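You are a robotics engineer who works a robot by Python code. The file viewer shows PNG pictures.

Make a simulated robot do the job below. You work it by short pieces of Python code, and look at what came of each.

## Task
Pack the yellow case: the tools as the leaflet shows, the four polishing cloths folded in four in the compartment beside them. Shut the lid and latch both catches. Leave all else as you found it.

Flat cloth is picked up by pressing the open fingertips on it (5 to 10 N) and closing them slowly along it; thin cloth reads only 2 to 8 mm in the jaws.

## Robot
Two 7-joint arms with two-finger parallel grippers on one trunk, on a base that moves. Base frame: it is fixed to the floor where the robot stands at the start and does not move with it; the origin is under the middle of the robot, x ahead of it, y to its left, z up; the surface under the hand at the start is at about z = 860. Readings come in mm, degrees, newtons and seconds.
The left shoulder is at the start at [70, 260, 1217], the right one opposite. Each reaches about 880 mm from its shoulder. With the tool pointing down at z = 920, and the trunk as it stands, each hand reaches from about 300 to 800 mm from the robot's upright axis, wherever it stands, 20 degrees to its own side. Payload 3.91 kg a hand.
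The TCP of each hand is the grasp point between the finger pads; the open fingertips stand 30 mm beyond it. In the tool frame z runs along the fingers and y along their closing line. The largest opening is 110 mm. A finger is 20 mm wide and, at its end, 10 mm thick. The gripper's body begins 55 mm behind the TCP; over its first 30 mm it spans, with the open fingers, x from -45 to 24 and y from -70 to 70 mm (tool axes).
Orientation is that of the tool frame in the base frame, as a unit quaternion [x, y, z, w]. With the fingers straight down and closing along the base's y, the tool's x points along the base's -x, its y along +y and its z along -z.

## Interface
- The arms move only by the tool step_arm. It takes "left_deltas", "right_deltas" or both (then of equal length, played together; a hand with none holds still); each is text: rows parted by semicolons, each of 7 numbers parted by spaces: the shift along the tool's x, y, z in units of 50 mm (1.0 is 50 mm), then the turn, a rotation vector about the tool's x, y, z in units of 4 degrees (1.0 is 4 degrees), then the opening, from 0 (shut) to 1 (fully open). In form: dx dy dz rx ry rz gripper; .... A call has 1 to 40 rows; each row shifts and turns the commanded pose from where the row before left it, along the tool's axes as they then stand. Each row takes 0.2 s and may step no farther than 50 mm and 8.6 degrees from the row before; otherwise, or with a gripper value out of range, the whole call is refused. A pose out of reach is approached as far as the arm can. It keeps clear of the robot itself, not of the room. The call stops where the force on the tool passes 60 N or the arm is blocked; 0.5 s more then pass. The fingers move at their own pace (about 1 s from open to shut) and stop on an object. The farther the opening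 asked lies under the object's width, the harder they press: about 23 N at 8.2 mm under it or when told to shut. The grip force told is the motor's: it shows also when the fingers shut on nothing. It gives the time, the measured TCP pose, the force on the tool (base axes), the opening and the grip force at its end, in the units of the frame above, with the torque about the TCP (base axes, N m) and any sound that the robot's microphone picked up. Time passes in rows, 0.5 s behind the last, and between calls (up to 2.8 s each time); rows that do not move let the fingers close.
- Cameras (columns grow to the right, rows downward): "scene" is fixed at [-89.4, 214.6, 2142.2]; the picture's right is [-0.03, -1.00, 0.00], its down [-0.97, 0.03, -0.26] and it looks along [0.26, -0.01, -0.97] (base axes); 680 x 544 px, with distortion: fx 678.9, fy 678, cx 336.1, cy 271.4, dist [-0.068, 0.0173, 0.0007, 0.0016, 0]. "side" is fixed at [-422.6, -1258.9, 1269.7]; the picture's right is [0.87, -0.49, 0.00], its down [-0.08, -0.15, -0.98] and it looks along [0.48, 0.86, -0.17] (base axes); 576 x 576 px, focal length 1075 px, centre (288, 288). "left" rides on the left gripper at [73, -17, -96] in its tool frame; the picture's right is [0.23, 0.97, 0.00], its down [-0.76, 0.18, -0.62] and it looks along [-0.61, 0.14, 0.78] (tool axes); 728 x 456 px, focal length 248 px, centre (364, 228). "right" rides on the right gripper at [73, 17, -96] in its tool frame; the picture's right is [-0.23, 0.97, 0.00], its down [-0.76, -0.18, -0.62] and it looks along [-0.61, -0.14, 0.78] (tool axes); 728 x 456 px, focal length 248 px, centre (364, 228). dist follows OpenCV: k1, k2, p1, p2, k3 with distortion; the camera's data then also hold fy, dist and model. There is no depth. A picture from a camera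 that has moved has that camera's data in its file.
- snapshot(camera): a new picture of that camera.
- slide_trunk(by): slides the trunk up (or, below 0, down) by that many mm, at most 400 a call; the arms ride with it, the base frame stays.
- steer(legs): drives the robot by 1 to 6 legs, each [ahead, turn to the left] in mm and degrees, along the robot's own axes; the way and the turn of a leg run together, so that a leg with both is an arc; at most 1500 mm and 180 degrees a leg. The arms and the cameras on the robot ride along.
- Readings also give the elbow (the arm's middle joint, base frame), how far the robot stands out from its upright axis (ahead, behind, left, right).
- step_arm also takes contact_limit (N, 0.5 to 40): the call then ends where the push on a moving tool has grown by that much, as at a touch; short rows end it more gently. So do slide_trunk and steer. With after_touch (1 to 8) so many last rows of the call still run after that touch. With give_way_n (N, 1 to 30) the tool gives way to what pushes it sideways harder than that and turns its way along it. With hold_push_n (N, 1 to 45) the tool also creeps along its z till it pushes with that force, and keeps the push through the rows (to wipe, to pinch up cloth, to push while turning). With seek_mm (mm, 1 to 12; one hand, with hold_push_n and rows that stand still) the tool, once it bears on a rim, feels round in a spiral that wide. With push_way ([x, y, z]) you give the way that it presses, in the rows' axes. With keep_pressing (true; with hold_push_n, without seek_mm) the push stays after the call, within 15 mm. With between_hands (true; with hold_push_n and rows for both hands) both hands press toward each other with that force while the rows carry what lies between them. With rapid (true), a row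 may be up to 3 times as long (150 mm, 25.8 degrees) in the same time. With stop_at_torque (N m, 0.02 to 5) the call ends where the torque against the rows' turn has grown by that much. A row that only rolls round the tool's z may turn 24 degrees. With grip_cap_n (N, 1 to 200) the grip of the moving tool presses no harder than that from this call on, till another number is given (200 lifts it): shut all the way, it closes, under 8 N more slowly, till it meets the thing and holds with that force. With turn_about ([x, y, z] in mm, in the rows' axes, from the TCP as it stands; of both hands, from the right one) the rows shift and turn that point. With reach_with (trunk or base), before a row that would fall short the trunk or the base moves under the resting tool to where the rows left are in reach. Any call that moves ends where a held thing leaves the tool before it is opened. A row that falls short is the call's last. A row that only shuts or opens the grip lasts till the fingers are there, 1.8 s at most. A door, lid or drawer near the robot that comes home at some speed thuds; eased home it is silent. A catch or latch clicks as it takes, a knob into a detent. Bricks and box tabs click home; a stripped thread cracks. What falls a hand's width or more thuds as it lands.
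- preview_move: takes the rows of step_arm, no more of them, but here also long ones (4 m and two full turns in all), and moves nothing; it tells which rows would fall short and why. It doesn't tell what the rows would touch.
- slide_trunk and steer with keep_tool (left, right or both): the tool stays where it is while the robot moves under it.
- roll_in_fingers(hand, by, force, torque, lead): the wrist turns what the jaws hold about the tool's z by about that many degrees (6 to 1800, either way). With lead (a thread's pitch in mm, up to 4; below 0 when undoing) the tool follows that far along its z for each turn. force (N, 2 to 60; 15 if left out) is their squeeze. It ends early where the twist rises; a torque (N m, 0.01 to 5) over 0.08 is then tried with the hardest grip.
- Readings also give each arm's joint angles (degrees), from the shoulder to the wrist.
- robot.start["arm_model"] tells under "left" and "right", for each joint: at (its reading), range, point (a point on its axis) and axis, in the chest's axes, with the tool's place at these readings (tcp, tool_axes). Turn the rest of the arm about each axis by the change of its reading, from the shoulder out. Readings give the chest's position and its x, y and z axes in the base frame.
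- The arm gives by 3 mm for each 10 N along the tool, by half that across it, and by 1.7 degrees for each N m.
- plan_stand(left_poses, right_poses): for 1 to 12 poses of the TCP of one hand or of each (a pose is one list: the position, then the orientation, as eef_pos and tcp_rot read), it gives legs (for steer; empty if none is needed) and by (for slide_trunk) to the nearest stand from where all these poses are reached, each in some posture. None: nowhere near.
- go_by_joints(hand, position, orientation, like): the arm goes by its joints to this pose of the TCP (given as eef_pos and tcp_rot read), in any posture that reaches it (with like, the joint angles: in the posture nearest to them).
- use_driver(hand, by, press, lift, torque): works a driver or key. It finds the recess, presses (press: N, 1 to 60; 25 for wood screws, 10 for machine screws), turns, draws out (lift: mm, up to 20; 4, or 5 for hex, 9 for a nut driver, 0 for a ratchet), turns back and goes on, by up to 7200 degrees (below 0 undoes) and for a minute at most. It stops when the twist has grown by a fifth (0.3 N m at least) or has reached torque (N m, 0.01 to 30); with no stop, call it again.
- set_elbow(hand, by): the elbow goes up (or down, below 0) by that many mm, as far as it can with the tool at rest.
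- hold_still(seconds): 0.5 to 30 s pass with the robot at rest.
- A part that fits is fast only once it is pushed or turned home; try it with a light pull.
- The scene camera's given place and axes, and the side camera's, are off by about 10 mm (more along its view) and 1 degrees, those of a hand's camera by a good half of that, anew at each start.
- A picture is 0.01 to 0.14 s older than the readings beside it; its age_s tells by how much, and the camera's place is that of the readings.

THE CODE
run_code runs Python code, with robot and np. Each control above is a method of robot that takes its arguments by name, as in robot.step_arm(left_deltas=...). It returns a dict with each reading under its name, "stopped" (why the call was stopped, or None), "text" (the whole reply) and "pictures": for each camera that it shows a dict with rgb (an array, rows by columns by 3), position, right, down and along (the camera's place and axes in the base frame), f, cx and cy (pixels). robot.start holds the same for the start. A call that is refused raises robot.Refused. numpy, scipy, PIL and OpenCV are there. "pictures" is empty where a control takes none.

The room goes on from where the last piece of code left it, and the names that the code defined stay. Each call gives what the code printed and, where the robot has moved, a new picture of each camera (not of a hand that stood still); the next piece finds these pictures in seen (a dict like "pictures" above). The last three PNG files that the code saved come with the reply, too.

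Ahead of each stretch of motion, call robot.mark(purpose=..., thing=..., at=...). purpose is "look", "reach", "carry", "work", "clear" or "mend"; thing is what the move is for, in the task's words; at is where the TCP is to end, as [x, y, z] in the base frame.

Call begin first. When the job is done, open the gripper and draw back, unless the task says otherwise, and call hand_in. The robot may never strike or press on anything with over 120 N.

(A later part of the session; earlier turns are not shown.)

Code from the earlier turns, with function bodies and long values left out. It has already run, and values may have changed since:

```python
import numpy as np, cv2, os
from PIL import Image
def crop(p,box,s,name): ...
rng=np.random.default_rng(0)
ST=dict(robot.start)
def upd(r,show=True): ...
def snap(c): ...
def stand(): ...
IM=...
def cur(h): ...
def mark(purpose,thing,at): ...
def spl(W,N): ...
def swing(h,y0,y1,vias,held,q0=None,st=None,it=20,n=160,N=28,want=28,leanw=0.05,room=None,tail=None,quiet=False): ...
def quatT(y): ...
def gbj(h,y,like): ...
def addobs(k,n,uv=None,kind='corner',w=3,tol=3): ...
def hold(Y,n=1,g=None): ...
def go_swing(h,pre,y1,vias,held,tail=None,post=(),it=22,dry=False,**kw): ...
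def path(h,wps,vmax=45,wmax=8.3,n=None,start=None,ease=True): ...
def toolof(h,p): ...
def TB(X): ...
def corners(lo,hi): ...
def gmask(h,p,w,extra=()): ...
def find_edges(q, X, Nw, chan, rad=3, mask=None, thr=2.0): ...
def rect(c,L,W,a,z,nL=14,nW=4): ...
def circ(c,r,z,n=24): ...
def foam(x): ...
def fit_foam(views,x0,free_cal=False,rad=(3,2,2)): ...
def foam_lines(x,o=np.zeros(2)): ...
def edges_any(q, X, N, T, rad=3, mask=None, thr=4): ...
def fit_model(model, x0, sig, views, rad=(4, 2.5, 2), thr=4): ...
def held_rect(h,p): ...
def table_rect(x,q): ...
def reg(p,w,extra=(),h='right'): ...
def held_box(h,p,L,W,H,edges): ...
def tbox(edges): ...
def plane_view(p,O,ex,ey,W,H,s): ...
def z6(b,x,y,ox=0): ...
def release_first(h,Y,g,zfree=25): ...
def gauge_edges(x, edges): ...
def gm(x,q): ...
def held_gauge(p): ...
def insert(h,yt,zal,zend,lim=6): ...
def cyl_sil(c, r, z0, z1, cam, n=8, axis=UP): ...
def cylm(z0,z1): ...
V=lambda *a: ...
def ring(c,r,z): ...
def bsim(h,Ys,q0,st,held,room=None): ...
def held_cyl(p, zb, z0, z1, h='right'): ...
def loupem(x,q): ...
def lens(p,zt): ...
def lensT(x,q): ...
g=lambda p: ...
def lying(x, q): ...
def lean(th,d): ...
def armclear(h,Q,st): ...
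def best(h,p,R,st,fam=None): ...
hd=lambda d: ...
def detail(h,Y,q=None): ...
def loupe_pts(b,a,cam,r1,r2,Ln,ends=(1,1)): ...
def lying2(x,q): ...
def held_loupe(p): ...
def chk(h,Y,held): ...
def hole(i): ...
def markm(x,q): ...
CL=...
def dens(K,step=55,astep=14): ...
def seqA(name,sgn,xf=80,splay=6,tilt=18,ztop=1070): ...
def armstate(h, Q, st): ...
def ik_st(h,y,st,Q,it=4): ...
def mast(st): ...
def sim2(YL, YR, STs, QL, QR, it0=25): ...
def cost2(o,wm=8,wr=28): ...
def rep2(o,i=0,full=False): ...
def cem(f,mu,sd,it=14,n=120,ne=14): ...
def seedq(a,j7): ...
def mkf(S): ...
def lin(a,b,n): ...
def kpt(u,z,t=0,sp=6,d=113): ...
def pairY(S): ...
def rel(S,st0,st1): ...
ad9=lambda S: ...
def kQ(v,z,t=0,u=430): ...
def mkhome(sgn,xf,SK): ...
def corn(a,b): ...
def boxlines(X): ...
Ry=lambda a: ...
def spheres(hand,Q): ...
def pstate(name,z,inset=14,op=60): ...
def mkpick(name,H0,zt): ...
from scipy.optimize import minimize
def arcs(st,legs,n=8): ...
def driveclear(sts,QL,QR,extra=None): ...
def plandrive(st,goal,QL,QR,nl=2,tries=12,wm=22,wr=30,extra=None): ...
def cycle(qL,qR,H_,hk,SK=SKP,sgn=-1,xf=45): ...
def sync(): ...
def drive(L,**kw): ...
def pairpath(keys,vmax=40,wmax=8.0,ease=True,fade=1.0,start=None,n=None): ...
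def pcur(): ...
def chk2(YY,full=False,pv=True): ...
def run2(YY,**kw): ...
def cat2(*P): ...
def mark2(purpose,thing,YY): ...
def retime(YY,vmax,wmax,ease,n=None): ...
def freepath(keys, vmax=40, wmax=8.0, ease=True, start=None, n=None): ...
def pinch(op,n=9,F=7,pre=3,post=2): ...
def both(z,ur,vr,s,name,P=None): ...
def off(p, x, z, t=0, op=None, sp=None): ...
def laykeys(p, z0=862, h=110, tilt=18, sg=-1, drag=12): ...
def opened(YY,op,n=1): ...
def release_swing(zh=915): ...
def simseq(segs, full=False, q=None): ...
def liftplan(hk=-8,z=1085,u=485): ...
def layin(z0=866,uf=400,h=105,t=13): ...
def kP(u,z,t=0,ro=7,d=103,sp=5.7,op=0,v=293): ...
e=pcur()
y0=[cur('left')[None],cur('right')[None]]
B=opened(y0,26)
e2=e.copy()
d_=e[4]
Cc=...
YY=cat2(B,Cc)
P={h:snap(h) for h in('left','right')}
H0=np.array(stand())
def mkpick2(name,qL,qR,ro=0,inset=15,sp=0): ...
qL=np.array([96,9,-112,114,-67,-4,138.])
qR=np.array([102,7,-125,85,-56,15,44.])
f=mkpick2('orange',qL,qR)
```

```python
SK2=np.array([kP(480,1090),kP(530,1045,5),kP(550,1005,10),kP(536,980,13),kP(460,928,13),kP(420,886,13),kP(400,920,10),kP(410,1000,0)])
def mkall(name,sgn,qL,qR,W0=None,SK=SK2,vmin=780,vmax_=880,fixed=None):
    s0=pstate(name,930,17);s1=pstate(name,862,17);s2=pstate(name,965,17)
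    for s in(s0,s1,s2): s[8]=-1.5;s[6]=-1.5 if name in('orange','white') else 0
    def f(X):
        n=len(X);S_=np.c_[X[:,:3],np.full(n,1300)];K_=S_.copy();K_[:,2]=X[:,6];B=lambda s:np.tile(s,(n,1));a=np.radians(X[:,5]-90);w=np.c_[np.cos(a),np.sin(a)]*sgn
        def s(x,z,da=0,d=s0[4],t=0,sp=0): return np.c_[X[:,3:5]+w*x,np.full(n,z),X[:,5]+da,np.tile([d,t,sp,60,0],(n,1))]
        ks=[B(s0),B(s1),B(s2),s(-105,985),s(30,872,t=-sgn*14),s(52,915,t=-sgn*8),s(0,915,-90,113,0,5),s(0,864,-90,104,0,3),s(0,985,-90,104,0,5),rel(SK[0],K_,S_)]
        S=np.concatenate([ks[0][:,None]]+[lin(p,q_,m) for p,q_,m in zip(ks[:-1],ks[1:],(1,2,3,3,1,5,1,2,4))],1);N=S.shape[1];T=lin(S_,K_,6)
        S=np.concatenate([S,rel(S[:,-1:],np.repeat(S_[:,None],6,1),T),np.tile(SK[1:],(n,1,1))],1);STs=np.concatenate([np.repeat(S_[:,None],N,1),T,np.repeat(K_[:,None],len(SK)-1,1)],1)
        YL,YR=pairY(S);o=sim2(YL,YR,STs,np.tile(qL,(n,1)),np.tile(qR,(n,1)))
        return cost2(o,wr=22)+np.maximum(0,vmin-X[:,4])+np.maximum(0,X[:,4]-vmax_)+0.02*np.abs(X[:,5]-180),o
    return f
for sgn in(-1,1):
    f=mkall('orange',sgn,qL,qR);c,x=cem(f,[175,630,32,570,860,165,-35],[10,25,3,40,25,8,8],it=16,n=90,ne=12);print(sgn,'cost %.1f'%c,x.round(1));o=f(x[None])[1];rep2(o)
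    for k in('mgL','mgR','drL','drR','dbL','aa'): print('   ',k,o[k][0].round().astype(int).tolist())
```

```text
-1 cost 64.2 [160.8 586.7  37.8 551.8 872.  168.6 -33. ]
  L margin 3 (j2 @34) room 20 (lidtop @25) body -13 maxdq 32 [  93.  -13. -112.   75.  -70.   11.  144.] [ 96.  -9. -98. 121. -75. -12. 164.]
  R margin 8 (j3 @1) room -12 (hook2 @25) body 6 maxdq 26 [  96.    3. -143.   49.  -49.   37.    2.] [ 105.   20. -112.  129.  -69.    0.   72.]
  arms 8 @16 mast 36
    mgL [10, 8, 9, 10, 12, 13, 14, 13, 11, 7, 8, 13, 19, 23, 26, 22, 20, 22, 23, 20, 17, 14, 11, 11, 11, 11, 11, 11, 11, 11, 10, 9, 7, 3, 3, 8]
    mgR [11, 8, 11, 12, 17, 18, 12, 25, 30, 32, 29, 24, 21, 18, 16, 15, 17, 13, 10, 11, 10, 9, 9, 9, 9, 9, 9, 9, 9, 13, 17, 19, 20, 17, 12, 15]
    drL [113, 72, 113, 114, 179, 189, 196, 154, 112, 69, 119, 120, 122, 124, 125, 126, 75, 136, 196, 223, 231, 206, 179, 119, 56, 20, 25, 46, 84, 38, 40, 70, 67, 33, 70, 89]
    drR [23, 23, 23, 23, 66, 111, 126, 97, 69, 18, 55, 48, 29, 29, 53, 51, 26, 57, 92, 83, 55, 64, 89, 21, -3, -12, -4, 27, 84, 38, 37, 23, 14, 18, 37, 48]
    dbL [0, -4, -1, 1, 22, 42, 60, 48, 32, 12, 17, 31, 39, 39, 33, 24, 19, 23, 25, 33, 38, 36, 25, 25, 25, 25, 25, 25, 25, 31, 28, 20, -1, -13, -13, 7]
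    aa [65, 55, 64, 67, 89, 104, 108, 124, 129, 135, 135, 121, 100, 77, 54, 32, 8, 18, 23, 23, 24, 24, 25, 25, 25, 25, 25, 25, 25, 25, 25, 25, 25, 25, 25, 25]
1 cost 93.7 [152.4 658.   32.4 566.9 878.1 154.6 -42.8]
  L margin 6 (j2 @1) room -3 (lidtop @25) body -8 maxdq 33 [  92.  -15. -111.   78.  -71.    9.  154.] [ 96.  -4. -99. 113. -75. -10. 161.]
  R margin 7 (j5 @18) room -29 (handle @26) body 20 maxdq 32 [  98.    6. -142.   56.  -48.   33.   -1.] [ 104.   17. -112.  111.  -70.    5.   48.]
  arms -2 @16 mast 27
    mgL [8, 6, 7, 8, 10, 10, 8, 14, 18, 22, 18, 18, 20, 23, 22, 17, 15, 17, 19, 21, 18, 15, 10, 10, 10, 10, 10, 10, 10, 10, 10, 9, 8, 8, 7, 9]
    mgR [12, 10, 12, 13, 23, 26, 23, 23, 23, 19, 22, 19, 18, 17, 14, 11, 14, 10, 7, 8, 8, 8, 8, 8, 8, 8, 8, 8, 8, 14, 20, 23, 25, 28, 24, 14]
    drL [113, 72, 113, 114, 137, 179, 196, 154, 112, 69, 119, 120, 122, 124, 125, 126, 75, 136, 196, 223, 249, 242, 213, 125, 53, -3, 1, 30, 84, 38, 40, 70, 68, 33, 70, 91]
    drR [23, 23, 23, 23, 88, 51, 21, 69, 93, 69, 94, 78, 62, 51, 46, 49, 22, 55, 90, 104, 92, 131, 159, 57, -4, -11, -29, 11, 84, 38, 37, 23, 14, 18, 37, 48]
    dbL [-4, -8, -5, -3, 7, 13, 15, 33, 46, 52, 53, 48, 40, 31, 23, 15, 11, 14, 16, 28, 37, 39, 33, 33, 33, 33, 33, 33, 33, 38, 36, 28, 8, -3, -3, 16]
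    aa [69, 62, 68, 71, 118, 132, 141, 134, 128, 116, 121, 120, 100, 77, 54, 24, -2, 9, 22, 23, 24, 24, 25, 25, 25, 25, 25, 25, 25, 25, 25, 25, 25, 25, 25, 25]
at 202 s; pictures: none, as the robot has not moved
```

```python
def rf(x,y,z,da,d,op,st=None,t=0,sp=0,ro=0):
    st=stand() if st is None else st;c=np.array(st[:2])+hd(st[2])*x+hd(st[2]+90)*y;return np.array([*c,z,st[2]+90+da,d,t,sp,op,ro])
def riseplan(op=84):
    e=pcur();a=e.copy();a[0]+=8;a[1]+=12;a[2]=max(e[2]+35,975);a[4]+=8;a[5]=0;a[7]=60
    return pairpath([e,a,rf(405,-10,1010,32,200,op)],vmax=40)
A=riseplan();o=chk2(A,full=True,pv=False);qL1,qR1=o['QL'][0,-1],o['QR'][0,-1]
SO=np.array([177,630,32,1300]);L=plandrive(stand(),SO,qL1,qR1,2,tries=8,wm=28)
```

```text
6 rows
  L margin 12 (j5 @6) room 91 (white_in @0) body 13 maxdq 7 [  92.   -7. -108.  122.  -68.  -21.  134.] [ 103.    8. -104.  131.  -72.    2.  154.]
  R margin 8 (j4 @0) room 37 (leaflet @0) body 43 maxdq 11 [ 100.   14. -123.  136.  -64.  -18.  107.] [ 109.   11. -117.  112.  -62.    9.   67.]
  arms 33 @0 mast 187
0 [  92.   -7. -108.  122.  -68.  -21.  134.] 16 90 12 | [ 100.   14. -123.  136.  -64.  -18.  107.] 7 36 51 | 33
1 [  93.   -3. -106.  123.  -67.  -16.  132.] 17 96 18 | [ 103.   15. -121.  135.  -64.  -11.  105.] 8 39 52 | 35
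2 [  96.    2. -103.  125.  -66.  -11.  131.] 17 108 27 | [ 107.   15. -118.  132.  -63.   -3.  102.] 11 43 51 | 47
3 [ 100.    5. -103.  129.  -69.   -7.  138.] 15 120 32 | [ 108.   15. -116.  128.  -63.    2.   93.] 16 38 49 | 63
4 [ 101.    6. -103.  130.  -70.   -3.  145.] 13 126 34 | [ 109.   14. -116.  122.  -63.    5.   83.] 21 43 48 | 77
5 [ 103.    7. -104.  131.  -72.   -0.  152.] 12 128 35 | [ 109.   12. -116.  116.  -63.    8.   72.] 21 63 45 | 89
6 [ 103.    8. -104.  131.  -72.    2.  154.] 11 128 36 | [ 109.   11. -117.  112.  -62.    9.   67.] 21 65 43 | 93
cost 3.14 [[-191.1, 61.2], [377.3, -21.2]] clear L 83 R 49 mast 31
at 202 s; pictures: none, as the robot has not moved
```

```python
L=plandrive(stand(),SO,qL1,qR1,3,tries=10,wm=28)
def pk(name,z,op=84,inset=17,far=0):
    s=pstate(name,z,inset,op);s[6]=-far/2;s[8]=far/2;return s
print(np.round(pairY(pk('orange',866,far=3)),1))
T=arcs(stand(),L);o,ys=simseq([(A,stand()),('drive',T)])
Bp=freepath([pk('orange',905,far=3),pk('orange',866,far=3)],start=ys)
o,ys=simseq([(A,stand()),('drive',T),(Bp,SO)]);print(o['QR'][0,-8:].round(),o['drR'][0,-12:].round(),o['QL'][0,-1].round())
```

```text
cost 2.56 [[-145.0, 27.9], [130.6, 29.9], [192.0, -17.7]] clear L 83 R 61 mast 31
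[[576.  829.8 896.    2.8   0.    0.   84. ]
 [823.5 842.1 896.  182.8   3.    0.1  84. ]]
  L margin 12 (j5 @6) room 91 (white_in @0) body 13 maxdq 7 [  92.   -7. -108.  122.  -68.  -21.  134.] [ 103.    8. -104.  131.  -72.    2.  154.]
  R margin 8 (j4 @0) room 37 (leaflet @0) body 43 maxdq 11 [ 100.   14. -123.  136.  -64.  -18.  107.] [ 109.   11. -117.  112.  -62.    9.   67.]
  arms 33 @0 mast 31
  L margin 12 (j5 @33) room 77 (table @40) body 7 maxdq 7 [  92.   -7. -108.  122.  -68.  -21.  134.] [  86.   -9. -115.   85.  -65.   -2.  156.]
  R margin 8 (j4 @0) room 30 (wall @40) body 28 maxdq 12 [ 100.   14. -123.  136.  -64.  -18.  107.] [  90.    0. -139.   51.  -48.   26.    1.]
  arms 33 @0 mast 31
[[ 109.   12. -120.  102.  -61.   12.   49.]
 [ 108.   11. -123.   94.  -60.   14.   38.]
 [ 107.   10. -126.   86.  -58.   17.   27.]
 [ 104.    8. -130.   77.  -56.   20.   17.]
 [ 101.    5. -133.   67.  -54.   23.    8.]
 [  97.    3. -137.   59.  -51.   26.    3.]
 [  92.    1. -139.   54.  -49.   25.    1.]
 [  90.    0. -139.   51.  -48.   26.    1.]] [ 89.  82.  82.  87.  92.  97. 109.  83.  53.  33.  30.  30.] [  86.   -9. -115.   85.  -65.   -2.  156.]
at 202 s; pictures: none, as the robot has not moved
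```

```python
def plandrive(st,goal,QL,QR,nl=2,tries=12,wm=22,wr=30,extra=None,vs=170):
    bs=[]
    for k in range(tries):
        def c(x):
            L=x.reshape(-1,2)*[100,20];s=arcs(st,L,6);a,b,m=driveclear(s,QL,QR,extra)
            return np.sum(np.sqrt((L[:,0]/vs)**2+(L[:,1]/45)**2+1e-4))+0.01*(np.maximum(0,wr-a)**2+np.maximum(0,wr-b)**2+np.maximum(0,wm-m)**2)[1:].sum()
        def e(x): return (arcs(st,x.reshape(-1,2)*[100,20],1)[-1,:3]-goal[:3])/[100,100,20]
        r=minimize(c,rng.standard_normal(2*nl)*1.5,constraints={'type':'eq','fun':e},method='SLSQP',options={'maxiter':40})
        if np.abs(e(r.x)).max()<2e-3: bs.append((r.fun,r.x.reshape(-1,2)*[100,20]))
    if not bs: return print('none')
    cc,L=min(bs,key=lambda b:b[0]);a,b,m=driveclear(arcs(st,L),QL,QR,extra);print('cost %.2f'%cc,L.round(1).tolist(),'clear L %.0f R %.0f mast %.0f'%(a.min(),b.min(),m.min()));return L
mark2('clear','pink cloth',A);r=run2(A)
P={c:snap(c) for c in('left','right','scene')};IM['S11']=('scene',P['scene']);IM['L11']=('left',P['left']);IM['R11']=('right',P['right'])
SO=np.array([174,630,32.5,1300]);L=plandrive(stand(),SO,ST['left_joint angles'],ST['right_joint angles'],2,tries=10,wm=30,vs=120)
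```

```text
t=204.1 stop=None
 left T[ 428.6  471.1 1039.4] F[-0.2  0.  -0.1] w84.3 g0.0 q[ 105    7 -106  131  -69    2  154] el[ 543.  659. 1388.]
 right T[ 509.3  287.8 1039.6] F[ 0.2 -0.1  0.5] w84.0 g0.0 q[ 109   11 -117  112  -62    9   67] el[ 453.   84. 1410.] chest [  70.  446. 1300.] {"left joints allow a turn about the tool's z of": [320.0, -10.0], "right joints allow a turn about the tool's z of": [100.0, -240.0]}
 pair [ 468.8  379.5 1009.5  113.7  200.4   -0.3   -0.2   84.    -0.1]
cost 4.36 [[-3.4, 95.8], [222.7, -55.3]] clear L 82 R 36 mast 33
at 204 s; pictures: scene, right, left, side
```

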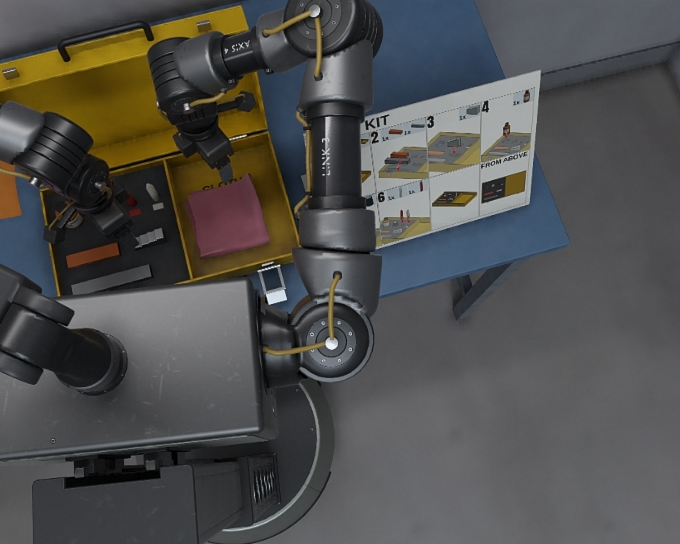

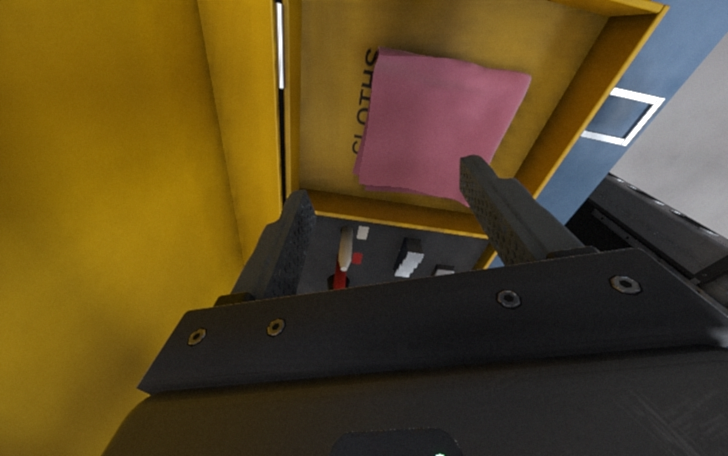

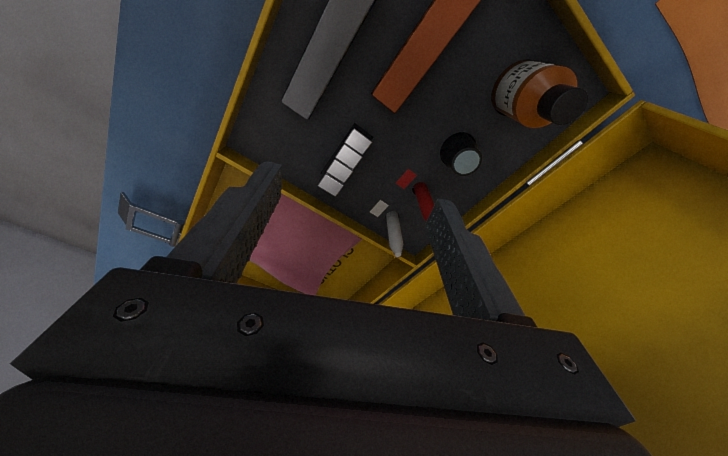

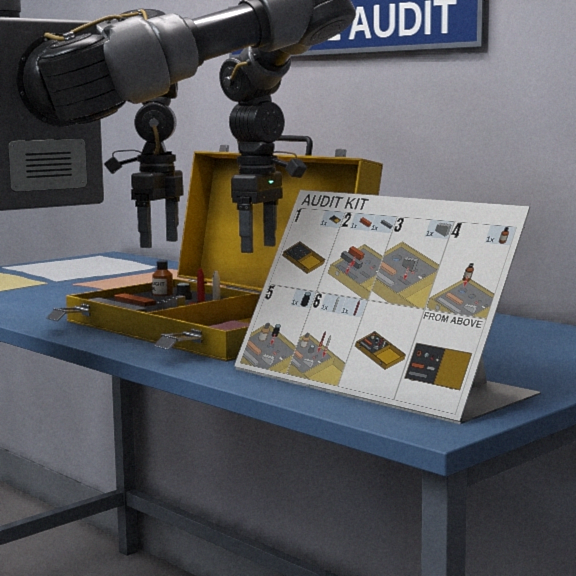

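```python
qL1,qR1=ST['left_joint angles'],ST['right_joint angles']
L=[[0,73],[105,0],[95,-31]];T=arcs(stand(),L);print(T[-1].round(1),[x.min().round() for x in driveclear(T,qL1,qR1)])
A0=[cur('left')[None],cur('right')[None]];o,ys=simseq([(A0,stand()),('drive',T)])
Bp=freepath([pk('orange',905,far=3),pk('orange',866,far=3)],start=ys)
o,ys=simseq([(A0,stand()),('drive',T),(Bp,T[-1])])
if min(x.min() for x in driveclear(T,qL1,qR1))>27 and o['mgR'].min()>7:
    mark('reach','orange cloth',[600,830,1040]);r=drive(L)
```

```text
[ 175.1  612.6   34.  1299.6] [np.float64(82.0), np.float64(33.0), np.float64(29.0)]
  L margin 13 (j4 @0) room 127 (bottle_in @1) body 36 maxdq 0 [ 105.    7. -107.  131.  -69.    2.  154.] [ 105.    7. -107.  131.  -69.    2.  154.]
  R margin 22 (j5 @9) room 33 (lidtop @3) body 43 maxdq 0 [ 109.   11. -117.  112.  -62.    9.   67.] [ 109.   11. -117.  112.  -62.    9.   67.]
  arms 92 @3 mast 29
  L margin 13 (j2 @34) room 77 (table @34) body 6 maxdq 7 [ 105.    7. -107.  131.  -69.    2.  154.] [  87.  -10. -117.   83.  -63.    1.  153.]
  R margin 14 (j3 @34) room 30 (wall @34) body 29 maxdq 12 [ 109.   11. -117.  112.  -62.    9.   67.] [  90.    1. -140.   49.  -48.   27.    2.]
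  arms 77 @34 mast 29
t=210.1 stop=None
 left T[ 426.7  872.9 1039.4] F[-0.6 -0.4 -0.4] w84.3 g0.0 q[ 105    7 -106  131  -70    2  154] el[ 387. 1089. 1387.]
 right T[ 608.8  789.7 1040.4] F[0.1 0.3 0.4] w84.0 g0.1 q[ 109   11 -117  112  -62    9   67] el[ 704.  596. 1410.] chest [ 175.  616. 1299.] 
stand [ 175.2  615.8   33.7 1299.5]
at 210 s; pictures: scene, right, left, side
```

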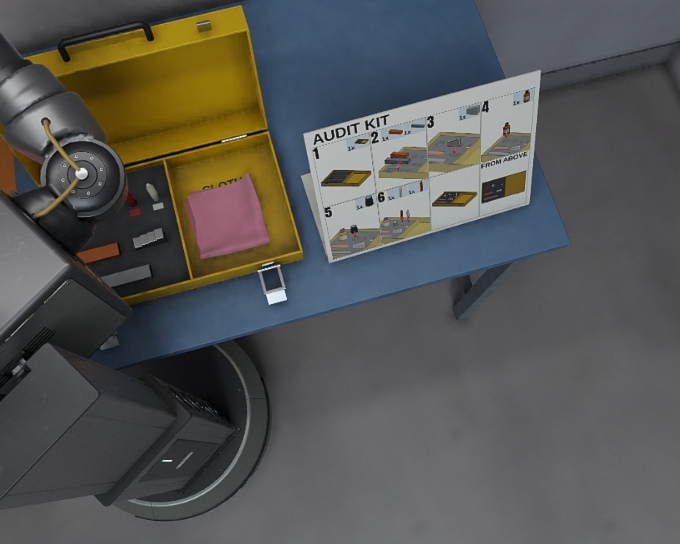

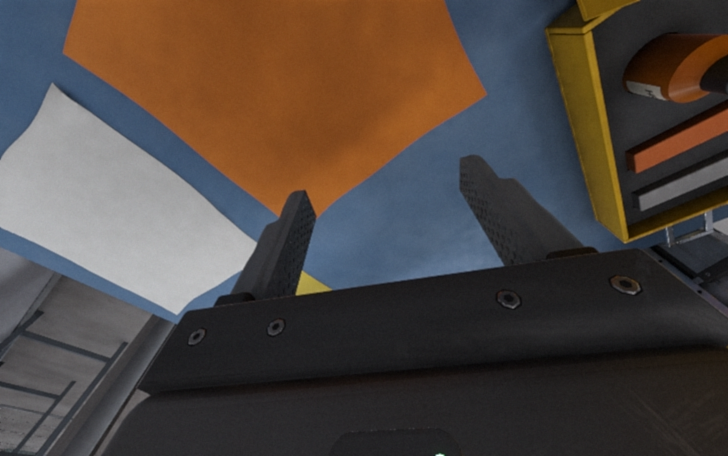

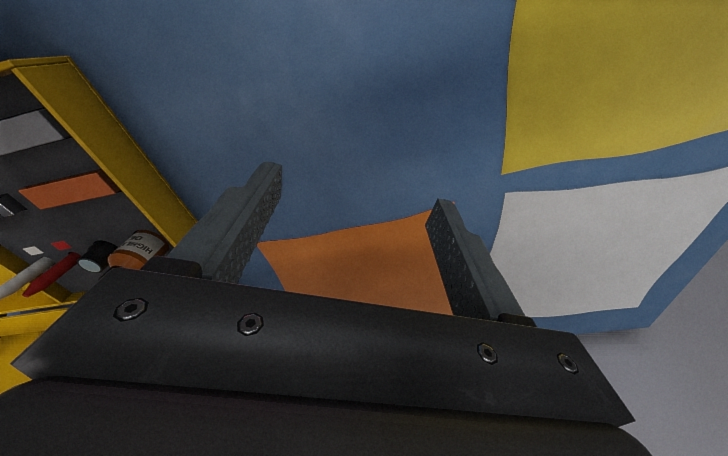

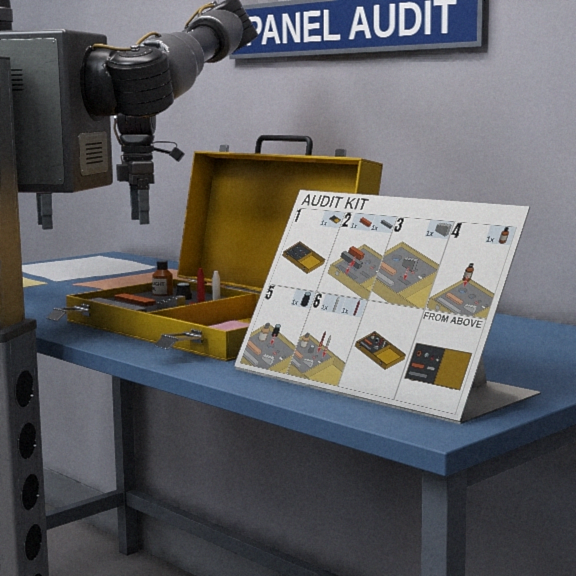

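```python
IM['L12']=('left',seen['left']);IM['R12']=('right',seen['right'])
both(862,(500,960),(980,1360),2.0,'a.png')
YY=freepath([pk('orange',905,far=3)]);o=chk2(YY)
mark2('reach','orange cloth',YY);r=run2(YY)
P={h:snap(h) for h in('left','right')};both(862,(500,960),(650,1060),1.9,'b.png',P)
```

```text
8 rows
  L margin 13 (j4 @0) room 113 (lidL @8) body 8 maxdq 7 [ 105.    7. -106.  131.  -69.    2.  154.] [  91.   -9. -113.   87.  -67.    2.  155.]
  R margin 15 (j3 @8) room 30 (wall @8) body 32 maxdq 11 [ 109.   11. -117.  112.  -62.    9.   67.] [  95.    2. -139.   55.  -50.   27.    3.]
  arms 81 @8 mast 29
every row is in reach
t=212.2 stop=None
 left T[576.3 828.5 934.5] F[-0.4  0.4 -0.3] w84.3 g0.0 q[  91   -9 -113   87  -67    2  156] el[ 446. 1001. 1292.]
 right T[824.6 841.4 935.1] F[ 0.1 -0.2  0.5] w84.0 g0.1 q[  91    4 -128   50  -59   22   -6] el[ 694.  647. 1290.] chest [ 176.  615. 1299.] {"left joints allow a turn about the tool's z of": [200.0, -20.0], "right joints allow a turn about the tool's z of": [210.0, -180.0]}
 pair [701.2 835.  904.8 183.  250.3   0.1  -1.6  84.    1.3]
at 212 s; pictures: scene, right, left, side, a.png, b.png
```

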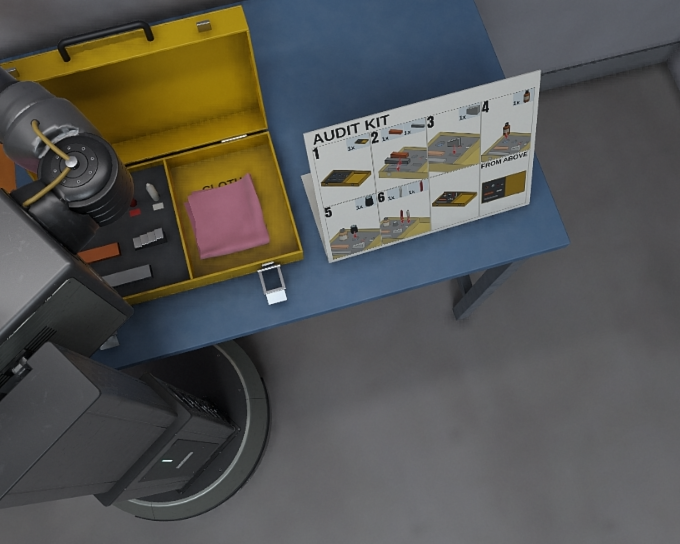

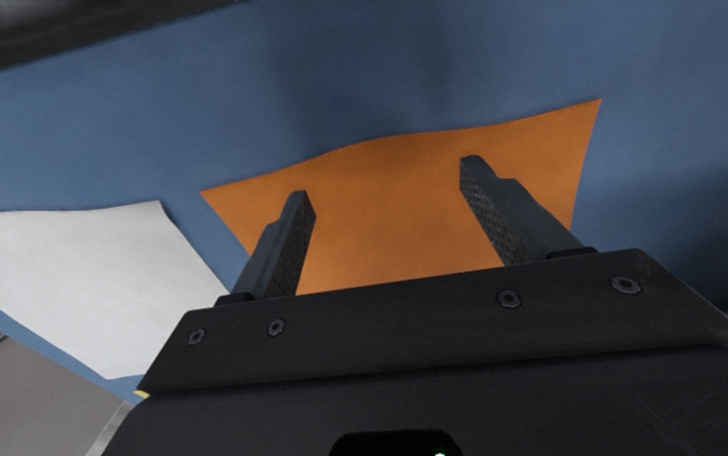

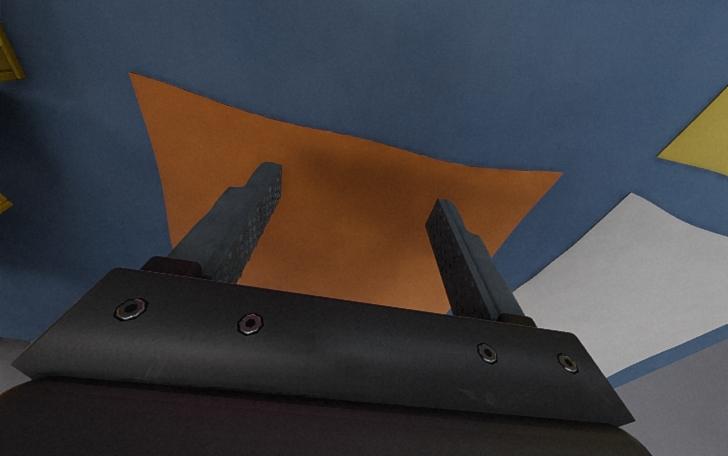

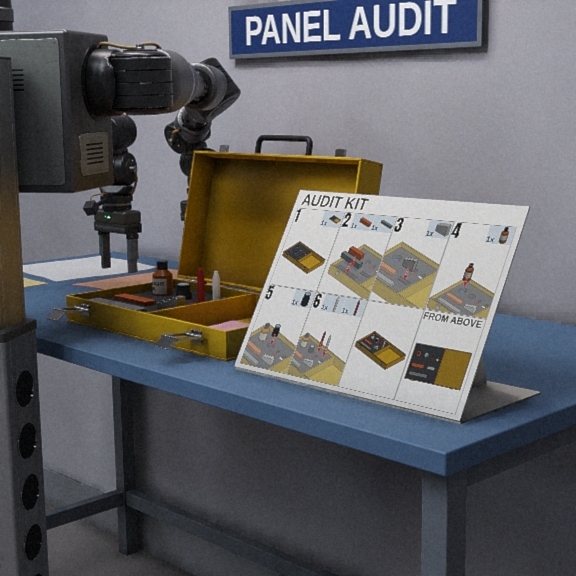

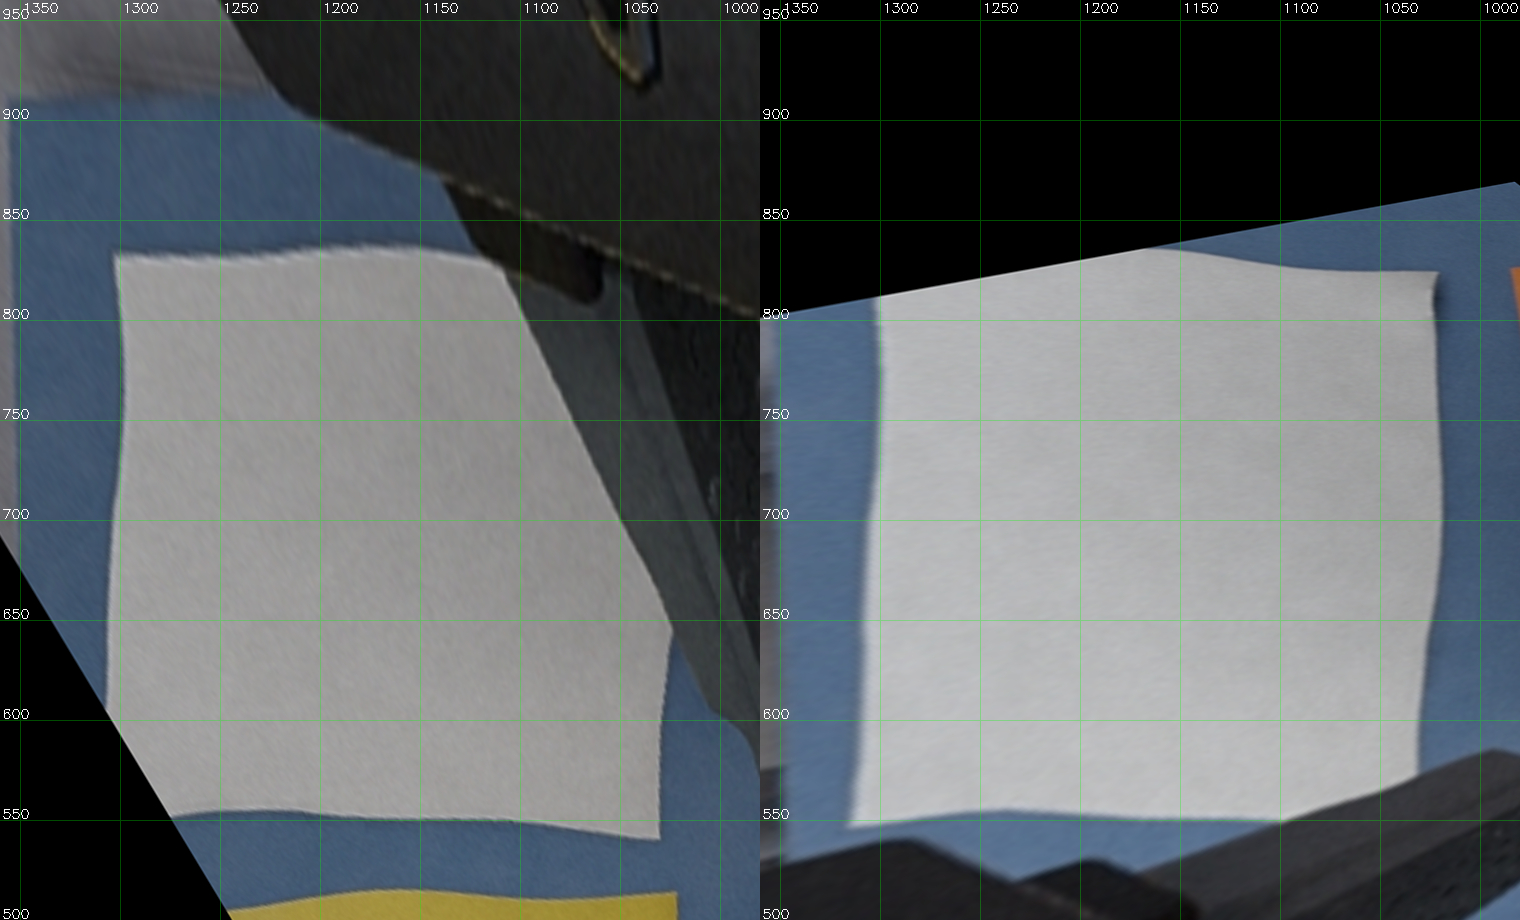

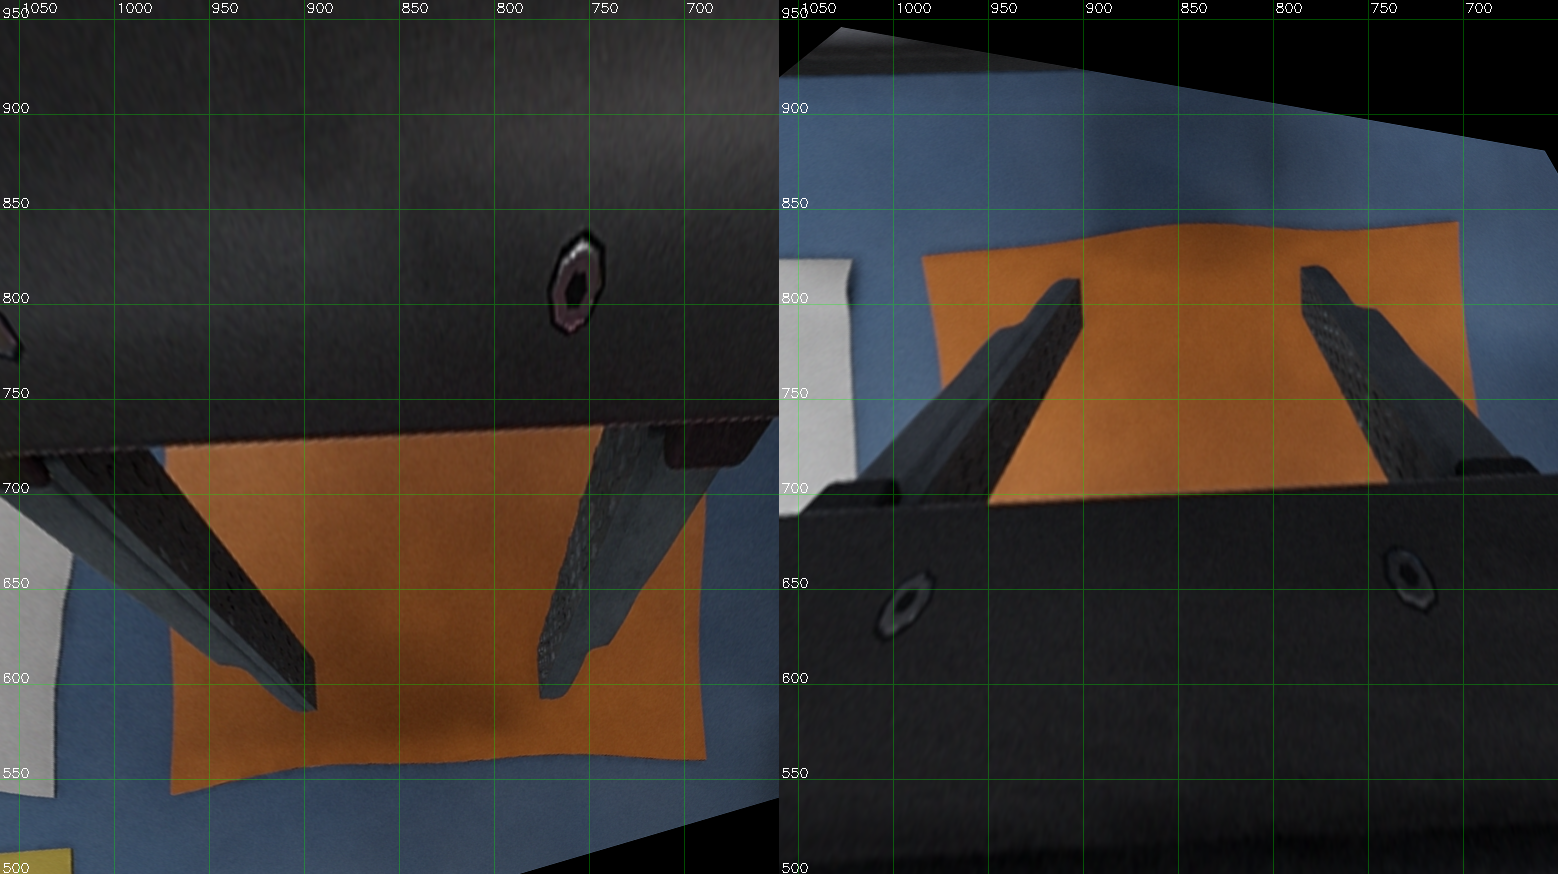

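```python
CL['white']=((552,1172),(836,1162))
s=pk('orange',866,far=3);s[0]+=0.5
YY=freepath([s],vmax=25);o=chk2(YY,pv=False)
mark2('reach','orange cloth',YY);r=run2(YY)
mark('work','orange cloth',YY[1][-1]-[0,0,4,0,0,0,0]);r=pinch(84,n=9,pre=2,post=1)
def zoomjaws(name,P=None):
    P=P or {h:snap(h) for h in('left','right')};Image.fromarray(np.hstack([np.array(Image.fromarray(g(P[h])).crop((310,140,440,270)).resize((780,780),Image.LANCZOS)) for h in('left','right')])).save(name);return P
P=zoomjaws('b.png');both(862,(520,880),(680,1000),2.2,'a.png',P)
```

```text
3 rows
  L margin 13 (j2 @3) room 77 (table @3) body 6 maxdq 2 [  91.   -9. -113.   87.  -67.    2.  155.] [  87.  -10. -116.   83.  -64.   -0.  153.]
  R margin 24 (j3 @3) room 29 (wall @0) body 29 maxdq 3 [  91.    4. -128.   50.  -59.   21.   -6.] [  87.    2. -130.   45.  -57.   22.   -7.]
  arms 77 @3 mast 29
t=213.2 stop=None
 left T[576.9 829.8 896.7] F[-0.1 -0.4 -0.4] w84.3 g0.0 q[  86  -10 -116   83  -65   -1  153] el[ 445.  997. 1264.]
 right T[823.5 842.3 895.1] F[-0.1  0.   0.4] w84.0 g0.0 q[  86    2 -127   43  -59   20  -10] el[ 685.  656. 1253.] chest [ 176.  615. 1299.] {"left joints allow a turn about the tool's z of": [340.0, -20.0], "right joints allow a turn about the tool's z of": [220.0, -180.0]}
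 pair [701.1 836.1 865.9 182.9 248.3  -0.   -1.3  84.    1.6]
t=227.4 stop=None
 left T[576.  829.4 891.6] F[0.7 0.4 5.9] w8.7 g4.7 q[  86  -10 -116   83  -65   -2  152] el[ 445.  997. 1258.]
 right T[822.9 842.7 892.8] F[-1.5 -0.7  7.6] w7.5 g16.7 q[  85    2 -126   43  -59   19  -10] el[ 685.  655. 1250.] chest [ 174.  614. 1299.] {'left_mean force': [0.17, 0.38, 6.47], 'right_mean force': [-0.3, -0.57, 6.69], "left joints allow a turn about the tool's z of": [340.0, -30.0], "right joints allow a turn about the tool's z of": [220.0, -180.0]}
 pair [700.4 836.2 862.2 183.1 248.8   0.2  -1.4   0.    1.9]
at 227 s; pictures: scene, right, left, side, b.png, a.png
```

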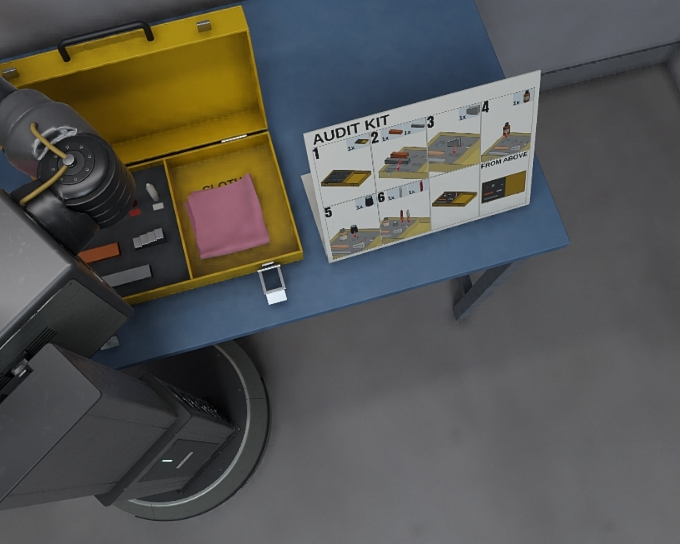

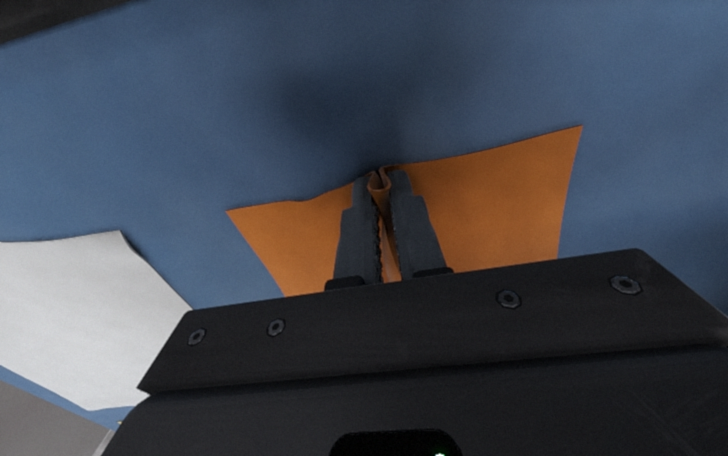

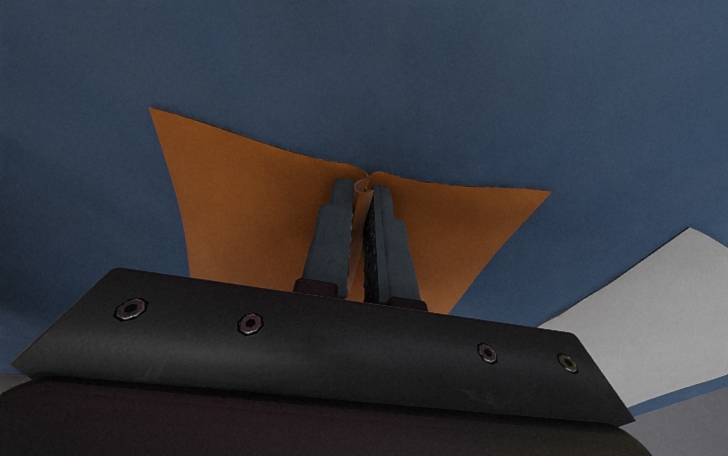

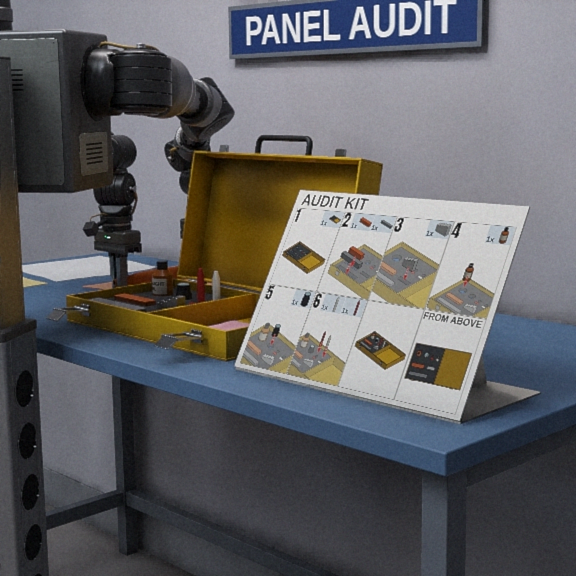

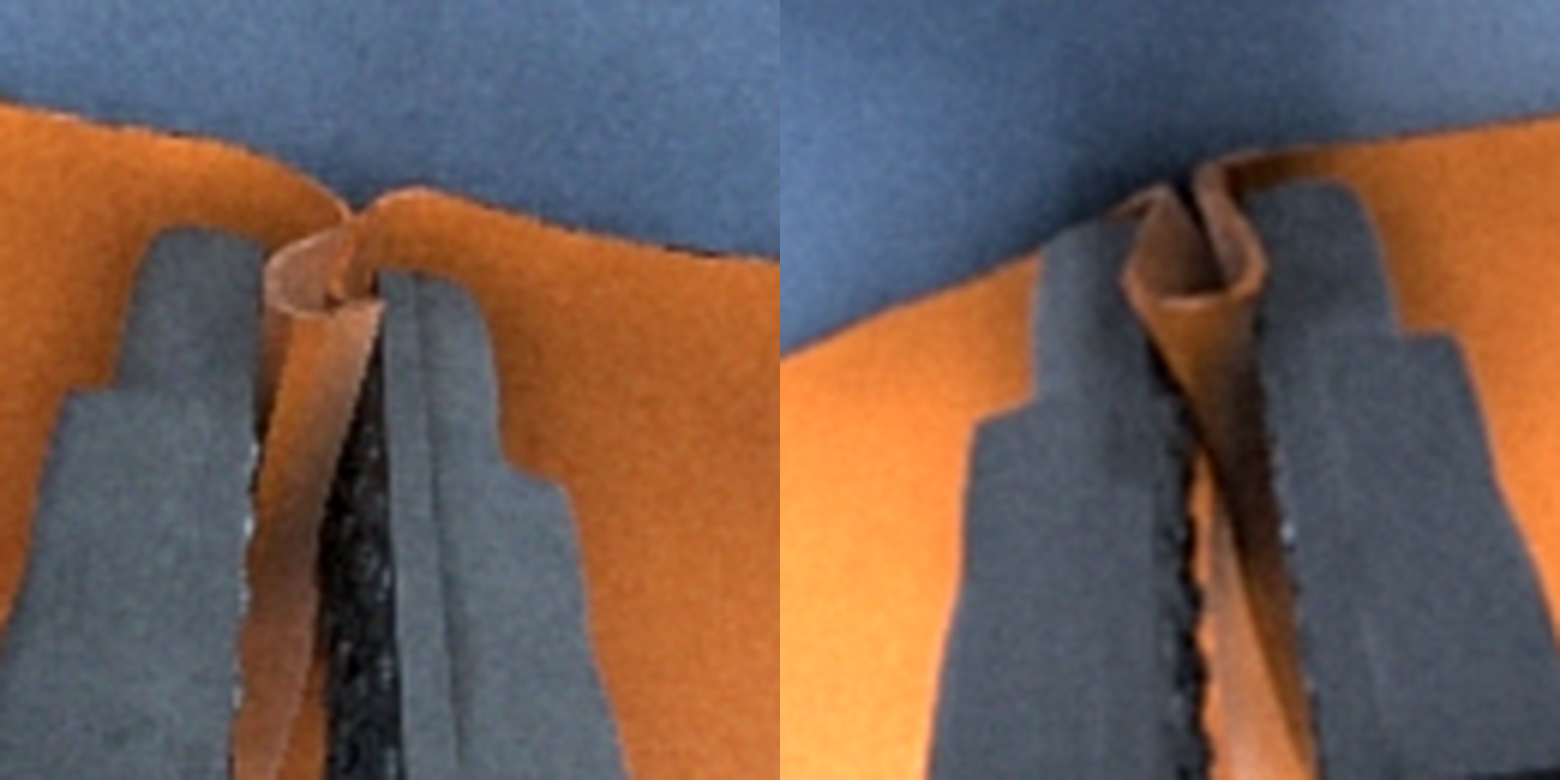

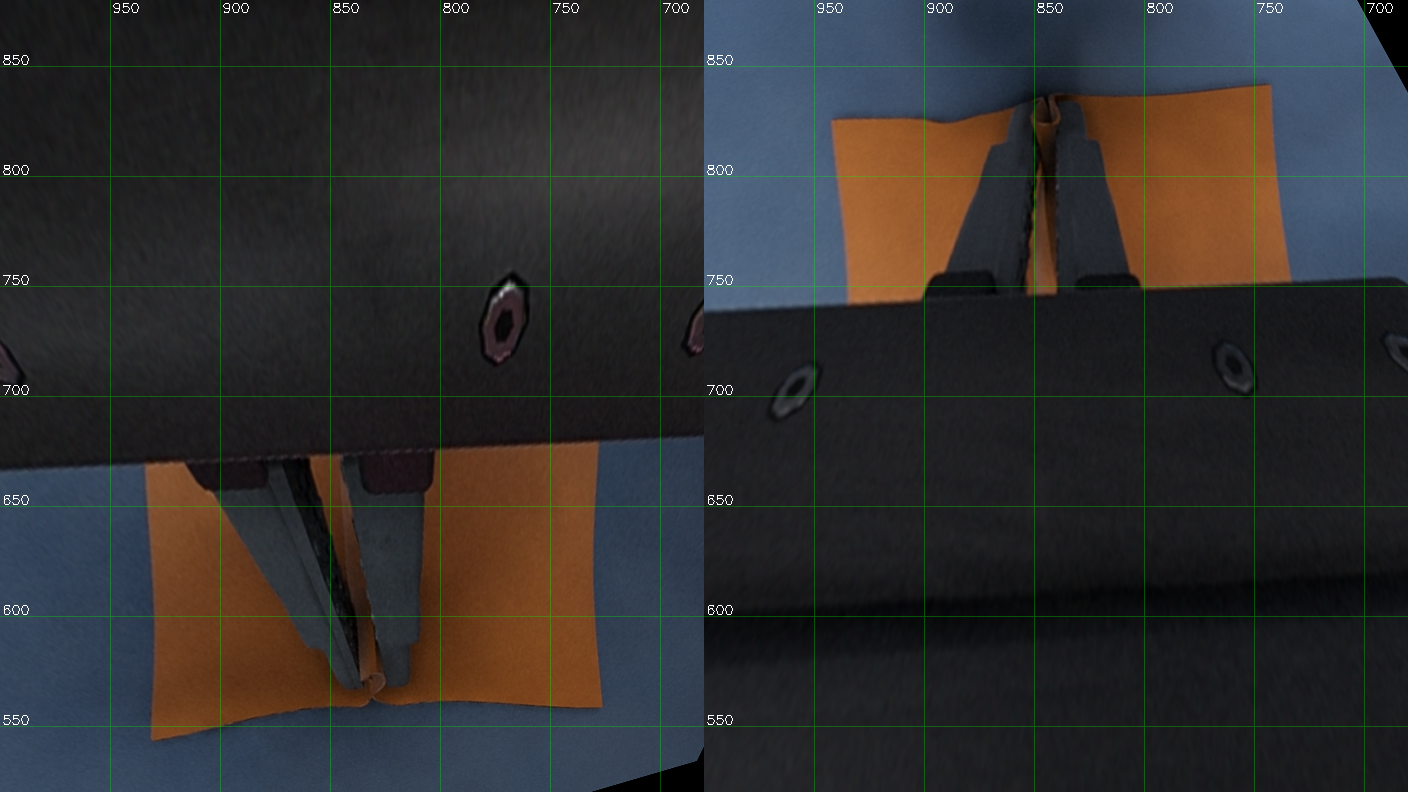

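```python
print(r['text'][-900:])
r2=robot.snapshot(camera='left');upd(r2)
```

```text
left_moment: [0.08, 0.0, 0.0]
left_grip_width: 8.7
left_gripper_force: 4.7
left_joint angles: [85.6, -9.7, -115.6, 82.7, -64.6, -1.6, 152.2]
left_elbow: [191.0, 1075.0, 1258.0]
right_eef_pos: [594.6, 1016.7, 892.8]
right_tcp_rot: [0.989, 0.143, 0.028, -0.008]
right_ft_force: [-1.3, -1.0, 7.6]
right_mean force: [-0.3, -0.57, 6.69]
right_moment: [-0.02, 0.03, 0.0]
right_grip_width: 7.5
right_gripper_force: 16.7
right_joint angles: [85.2, 2.1, -126.3, 43.1, -58.8, 19.0, -9.8]
right_elbow: [506.0, 801.0, 1250.0]
left joints allow a turn about the tool's z of: [340.0, -30.0]
right joints allow a turn about the tool's z of: [220.0, -180.0]
trunk travel left (down, up): [-810.0, 130.0]
robot x, y, heading: [22.2, 638.4, 48.0]
stands out: [740.0, 280.0, 330.0, 330.0]
chest position: [20.6, 637.7, 1299.5]
chest axes: [[0.6732, 0.7395, 0.0013], [-0.7395, 0.6732, -0.0003], [-0.0011, -0.0008, 1.0]]
t=-1.0 stop=None chest [ 174.  614. 1299.] {'taken': ''}
at 227 s; pictures: none, as the robot has not moved
```

```python
p=pcur();a=p.copy();a[2]=900;a[0]-=3
YY=pairpath([p,a],vmax=12);YY=[np.vstack([Y[:1],Y[:1],Y]) for Y in YY]
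mark2('work','orange cloth',YY);r=run2(YY);P=zoomjaws('b.png')
```

```text
t=229.3 stop=None
 left T[573.8 830.2 927. ] F[-0.4 -0.2 -0.3] w2.7 g18.6 q[  89   -8 -112   87  -68    0  155] el[ 443. 1006. 1282.]
 right T[821.  842.7 926.2] F[-0.1  0.   0.1] w6.9 g14.7 q[  89    4 -124   48  -62   18   -9] el[ 693.  648. 1277.] chest [ 176.  615. 1299.] {"left joints allow a turn about the tool's z of": [340.0, -20.0], "right joints allow a turn about the tool's z of": [210.0, -180.0]}
 pair [698.3 836.4 896.6 182.9 249.   -0.1  -1.4   0.    1.7]
at 229 s; pictures: scene, right, left, side, b.png
```

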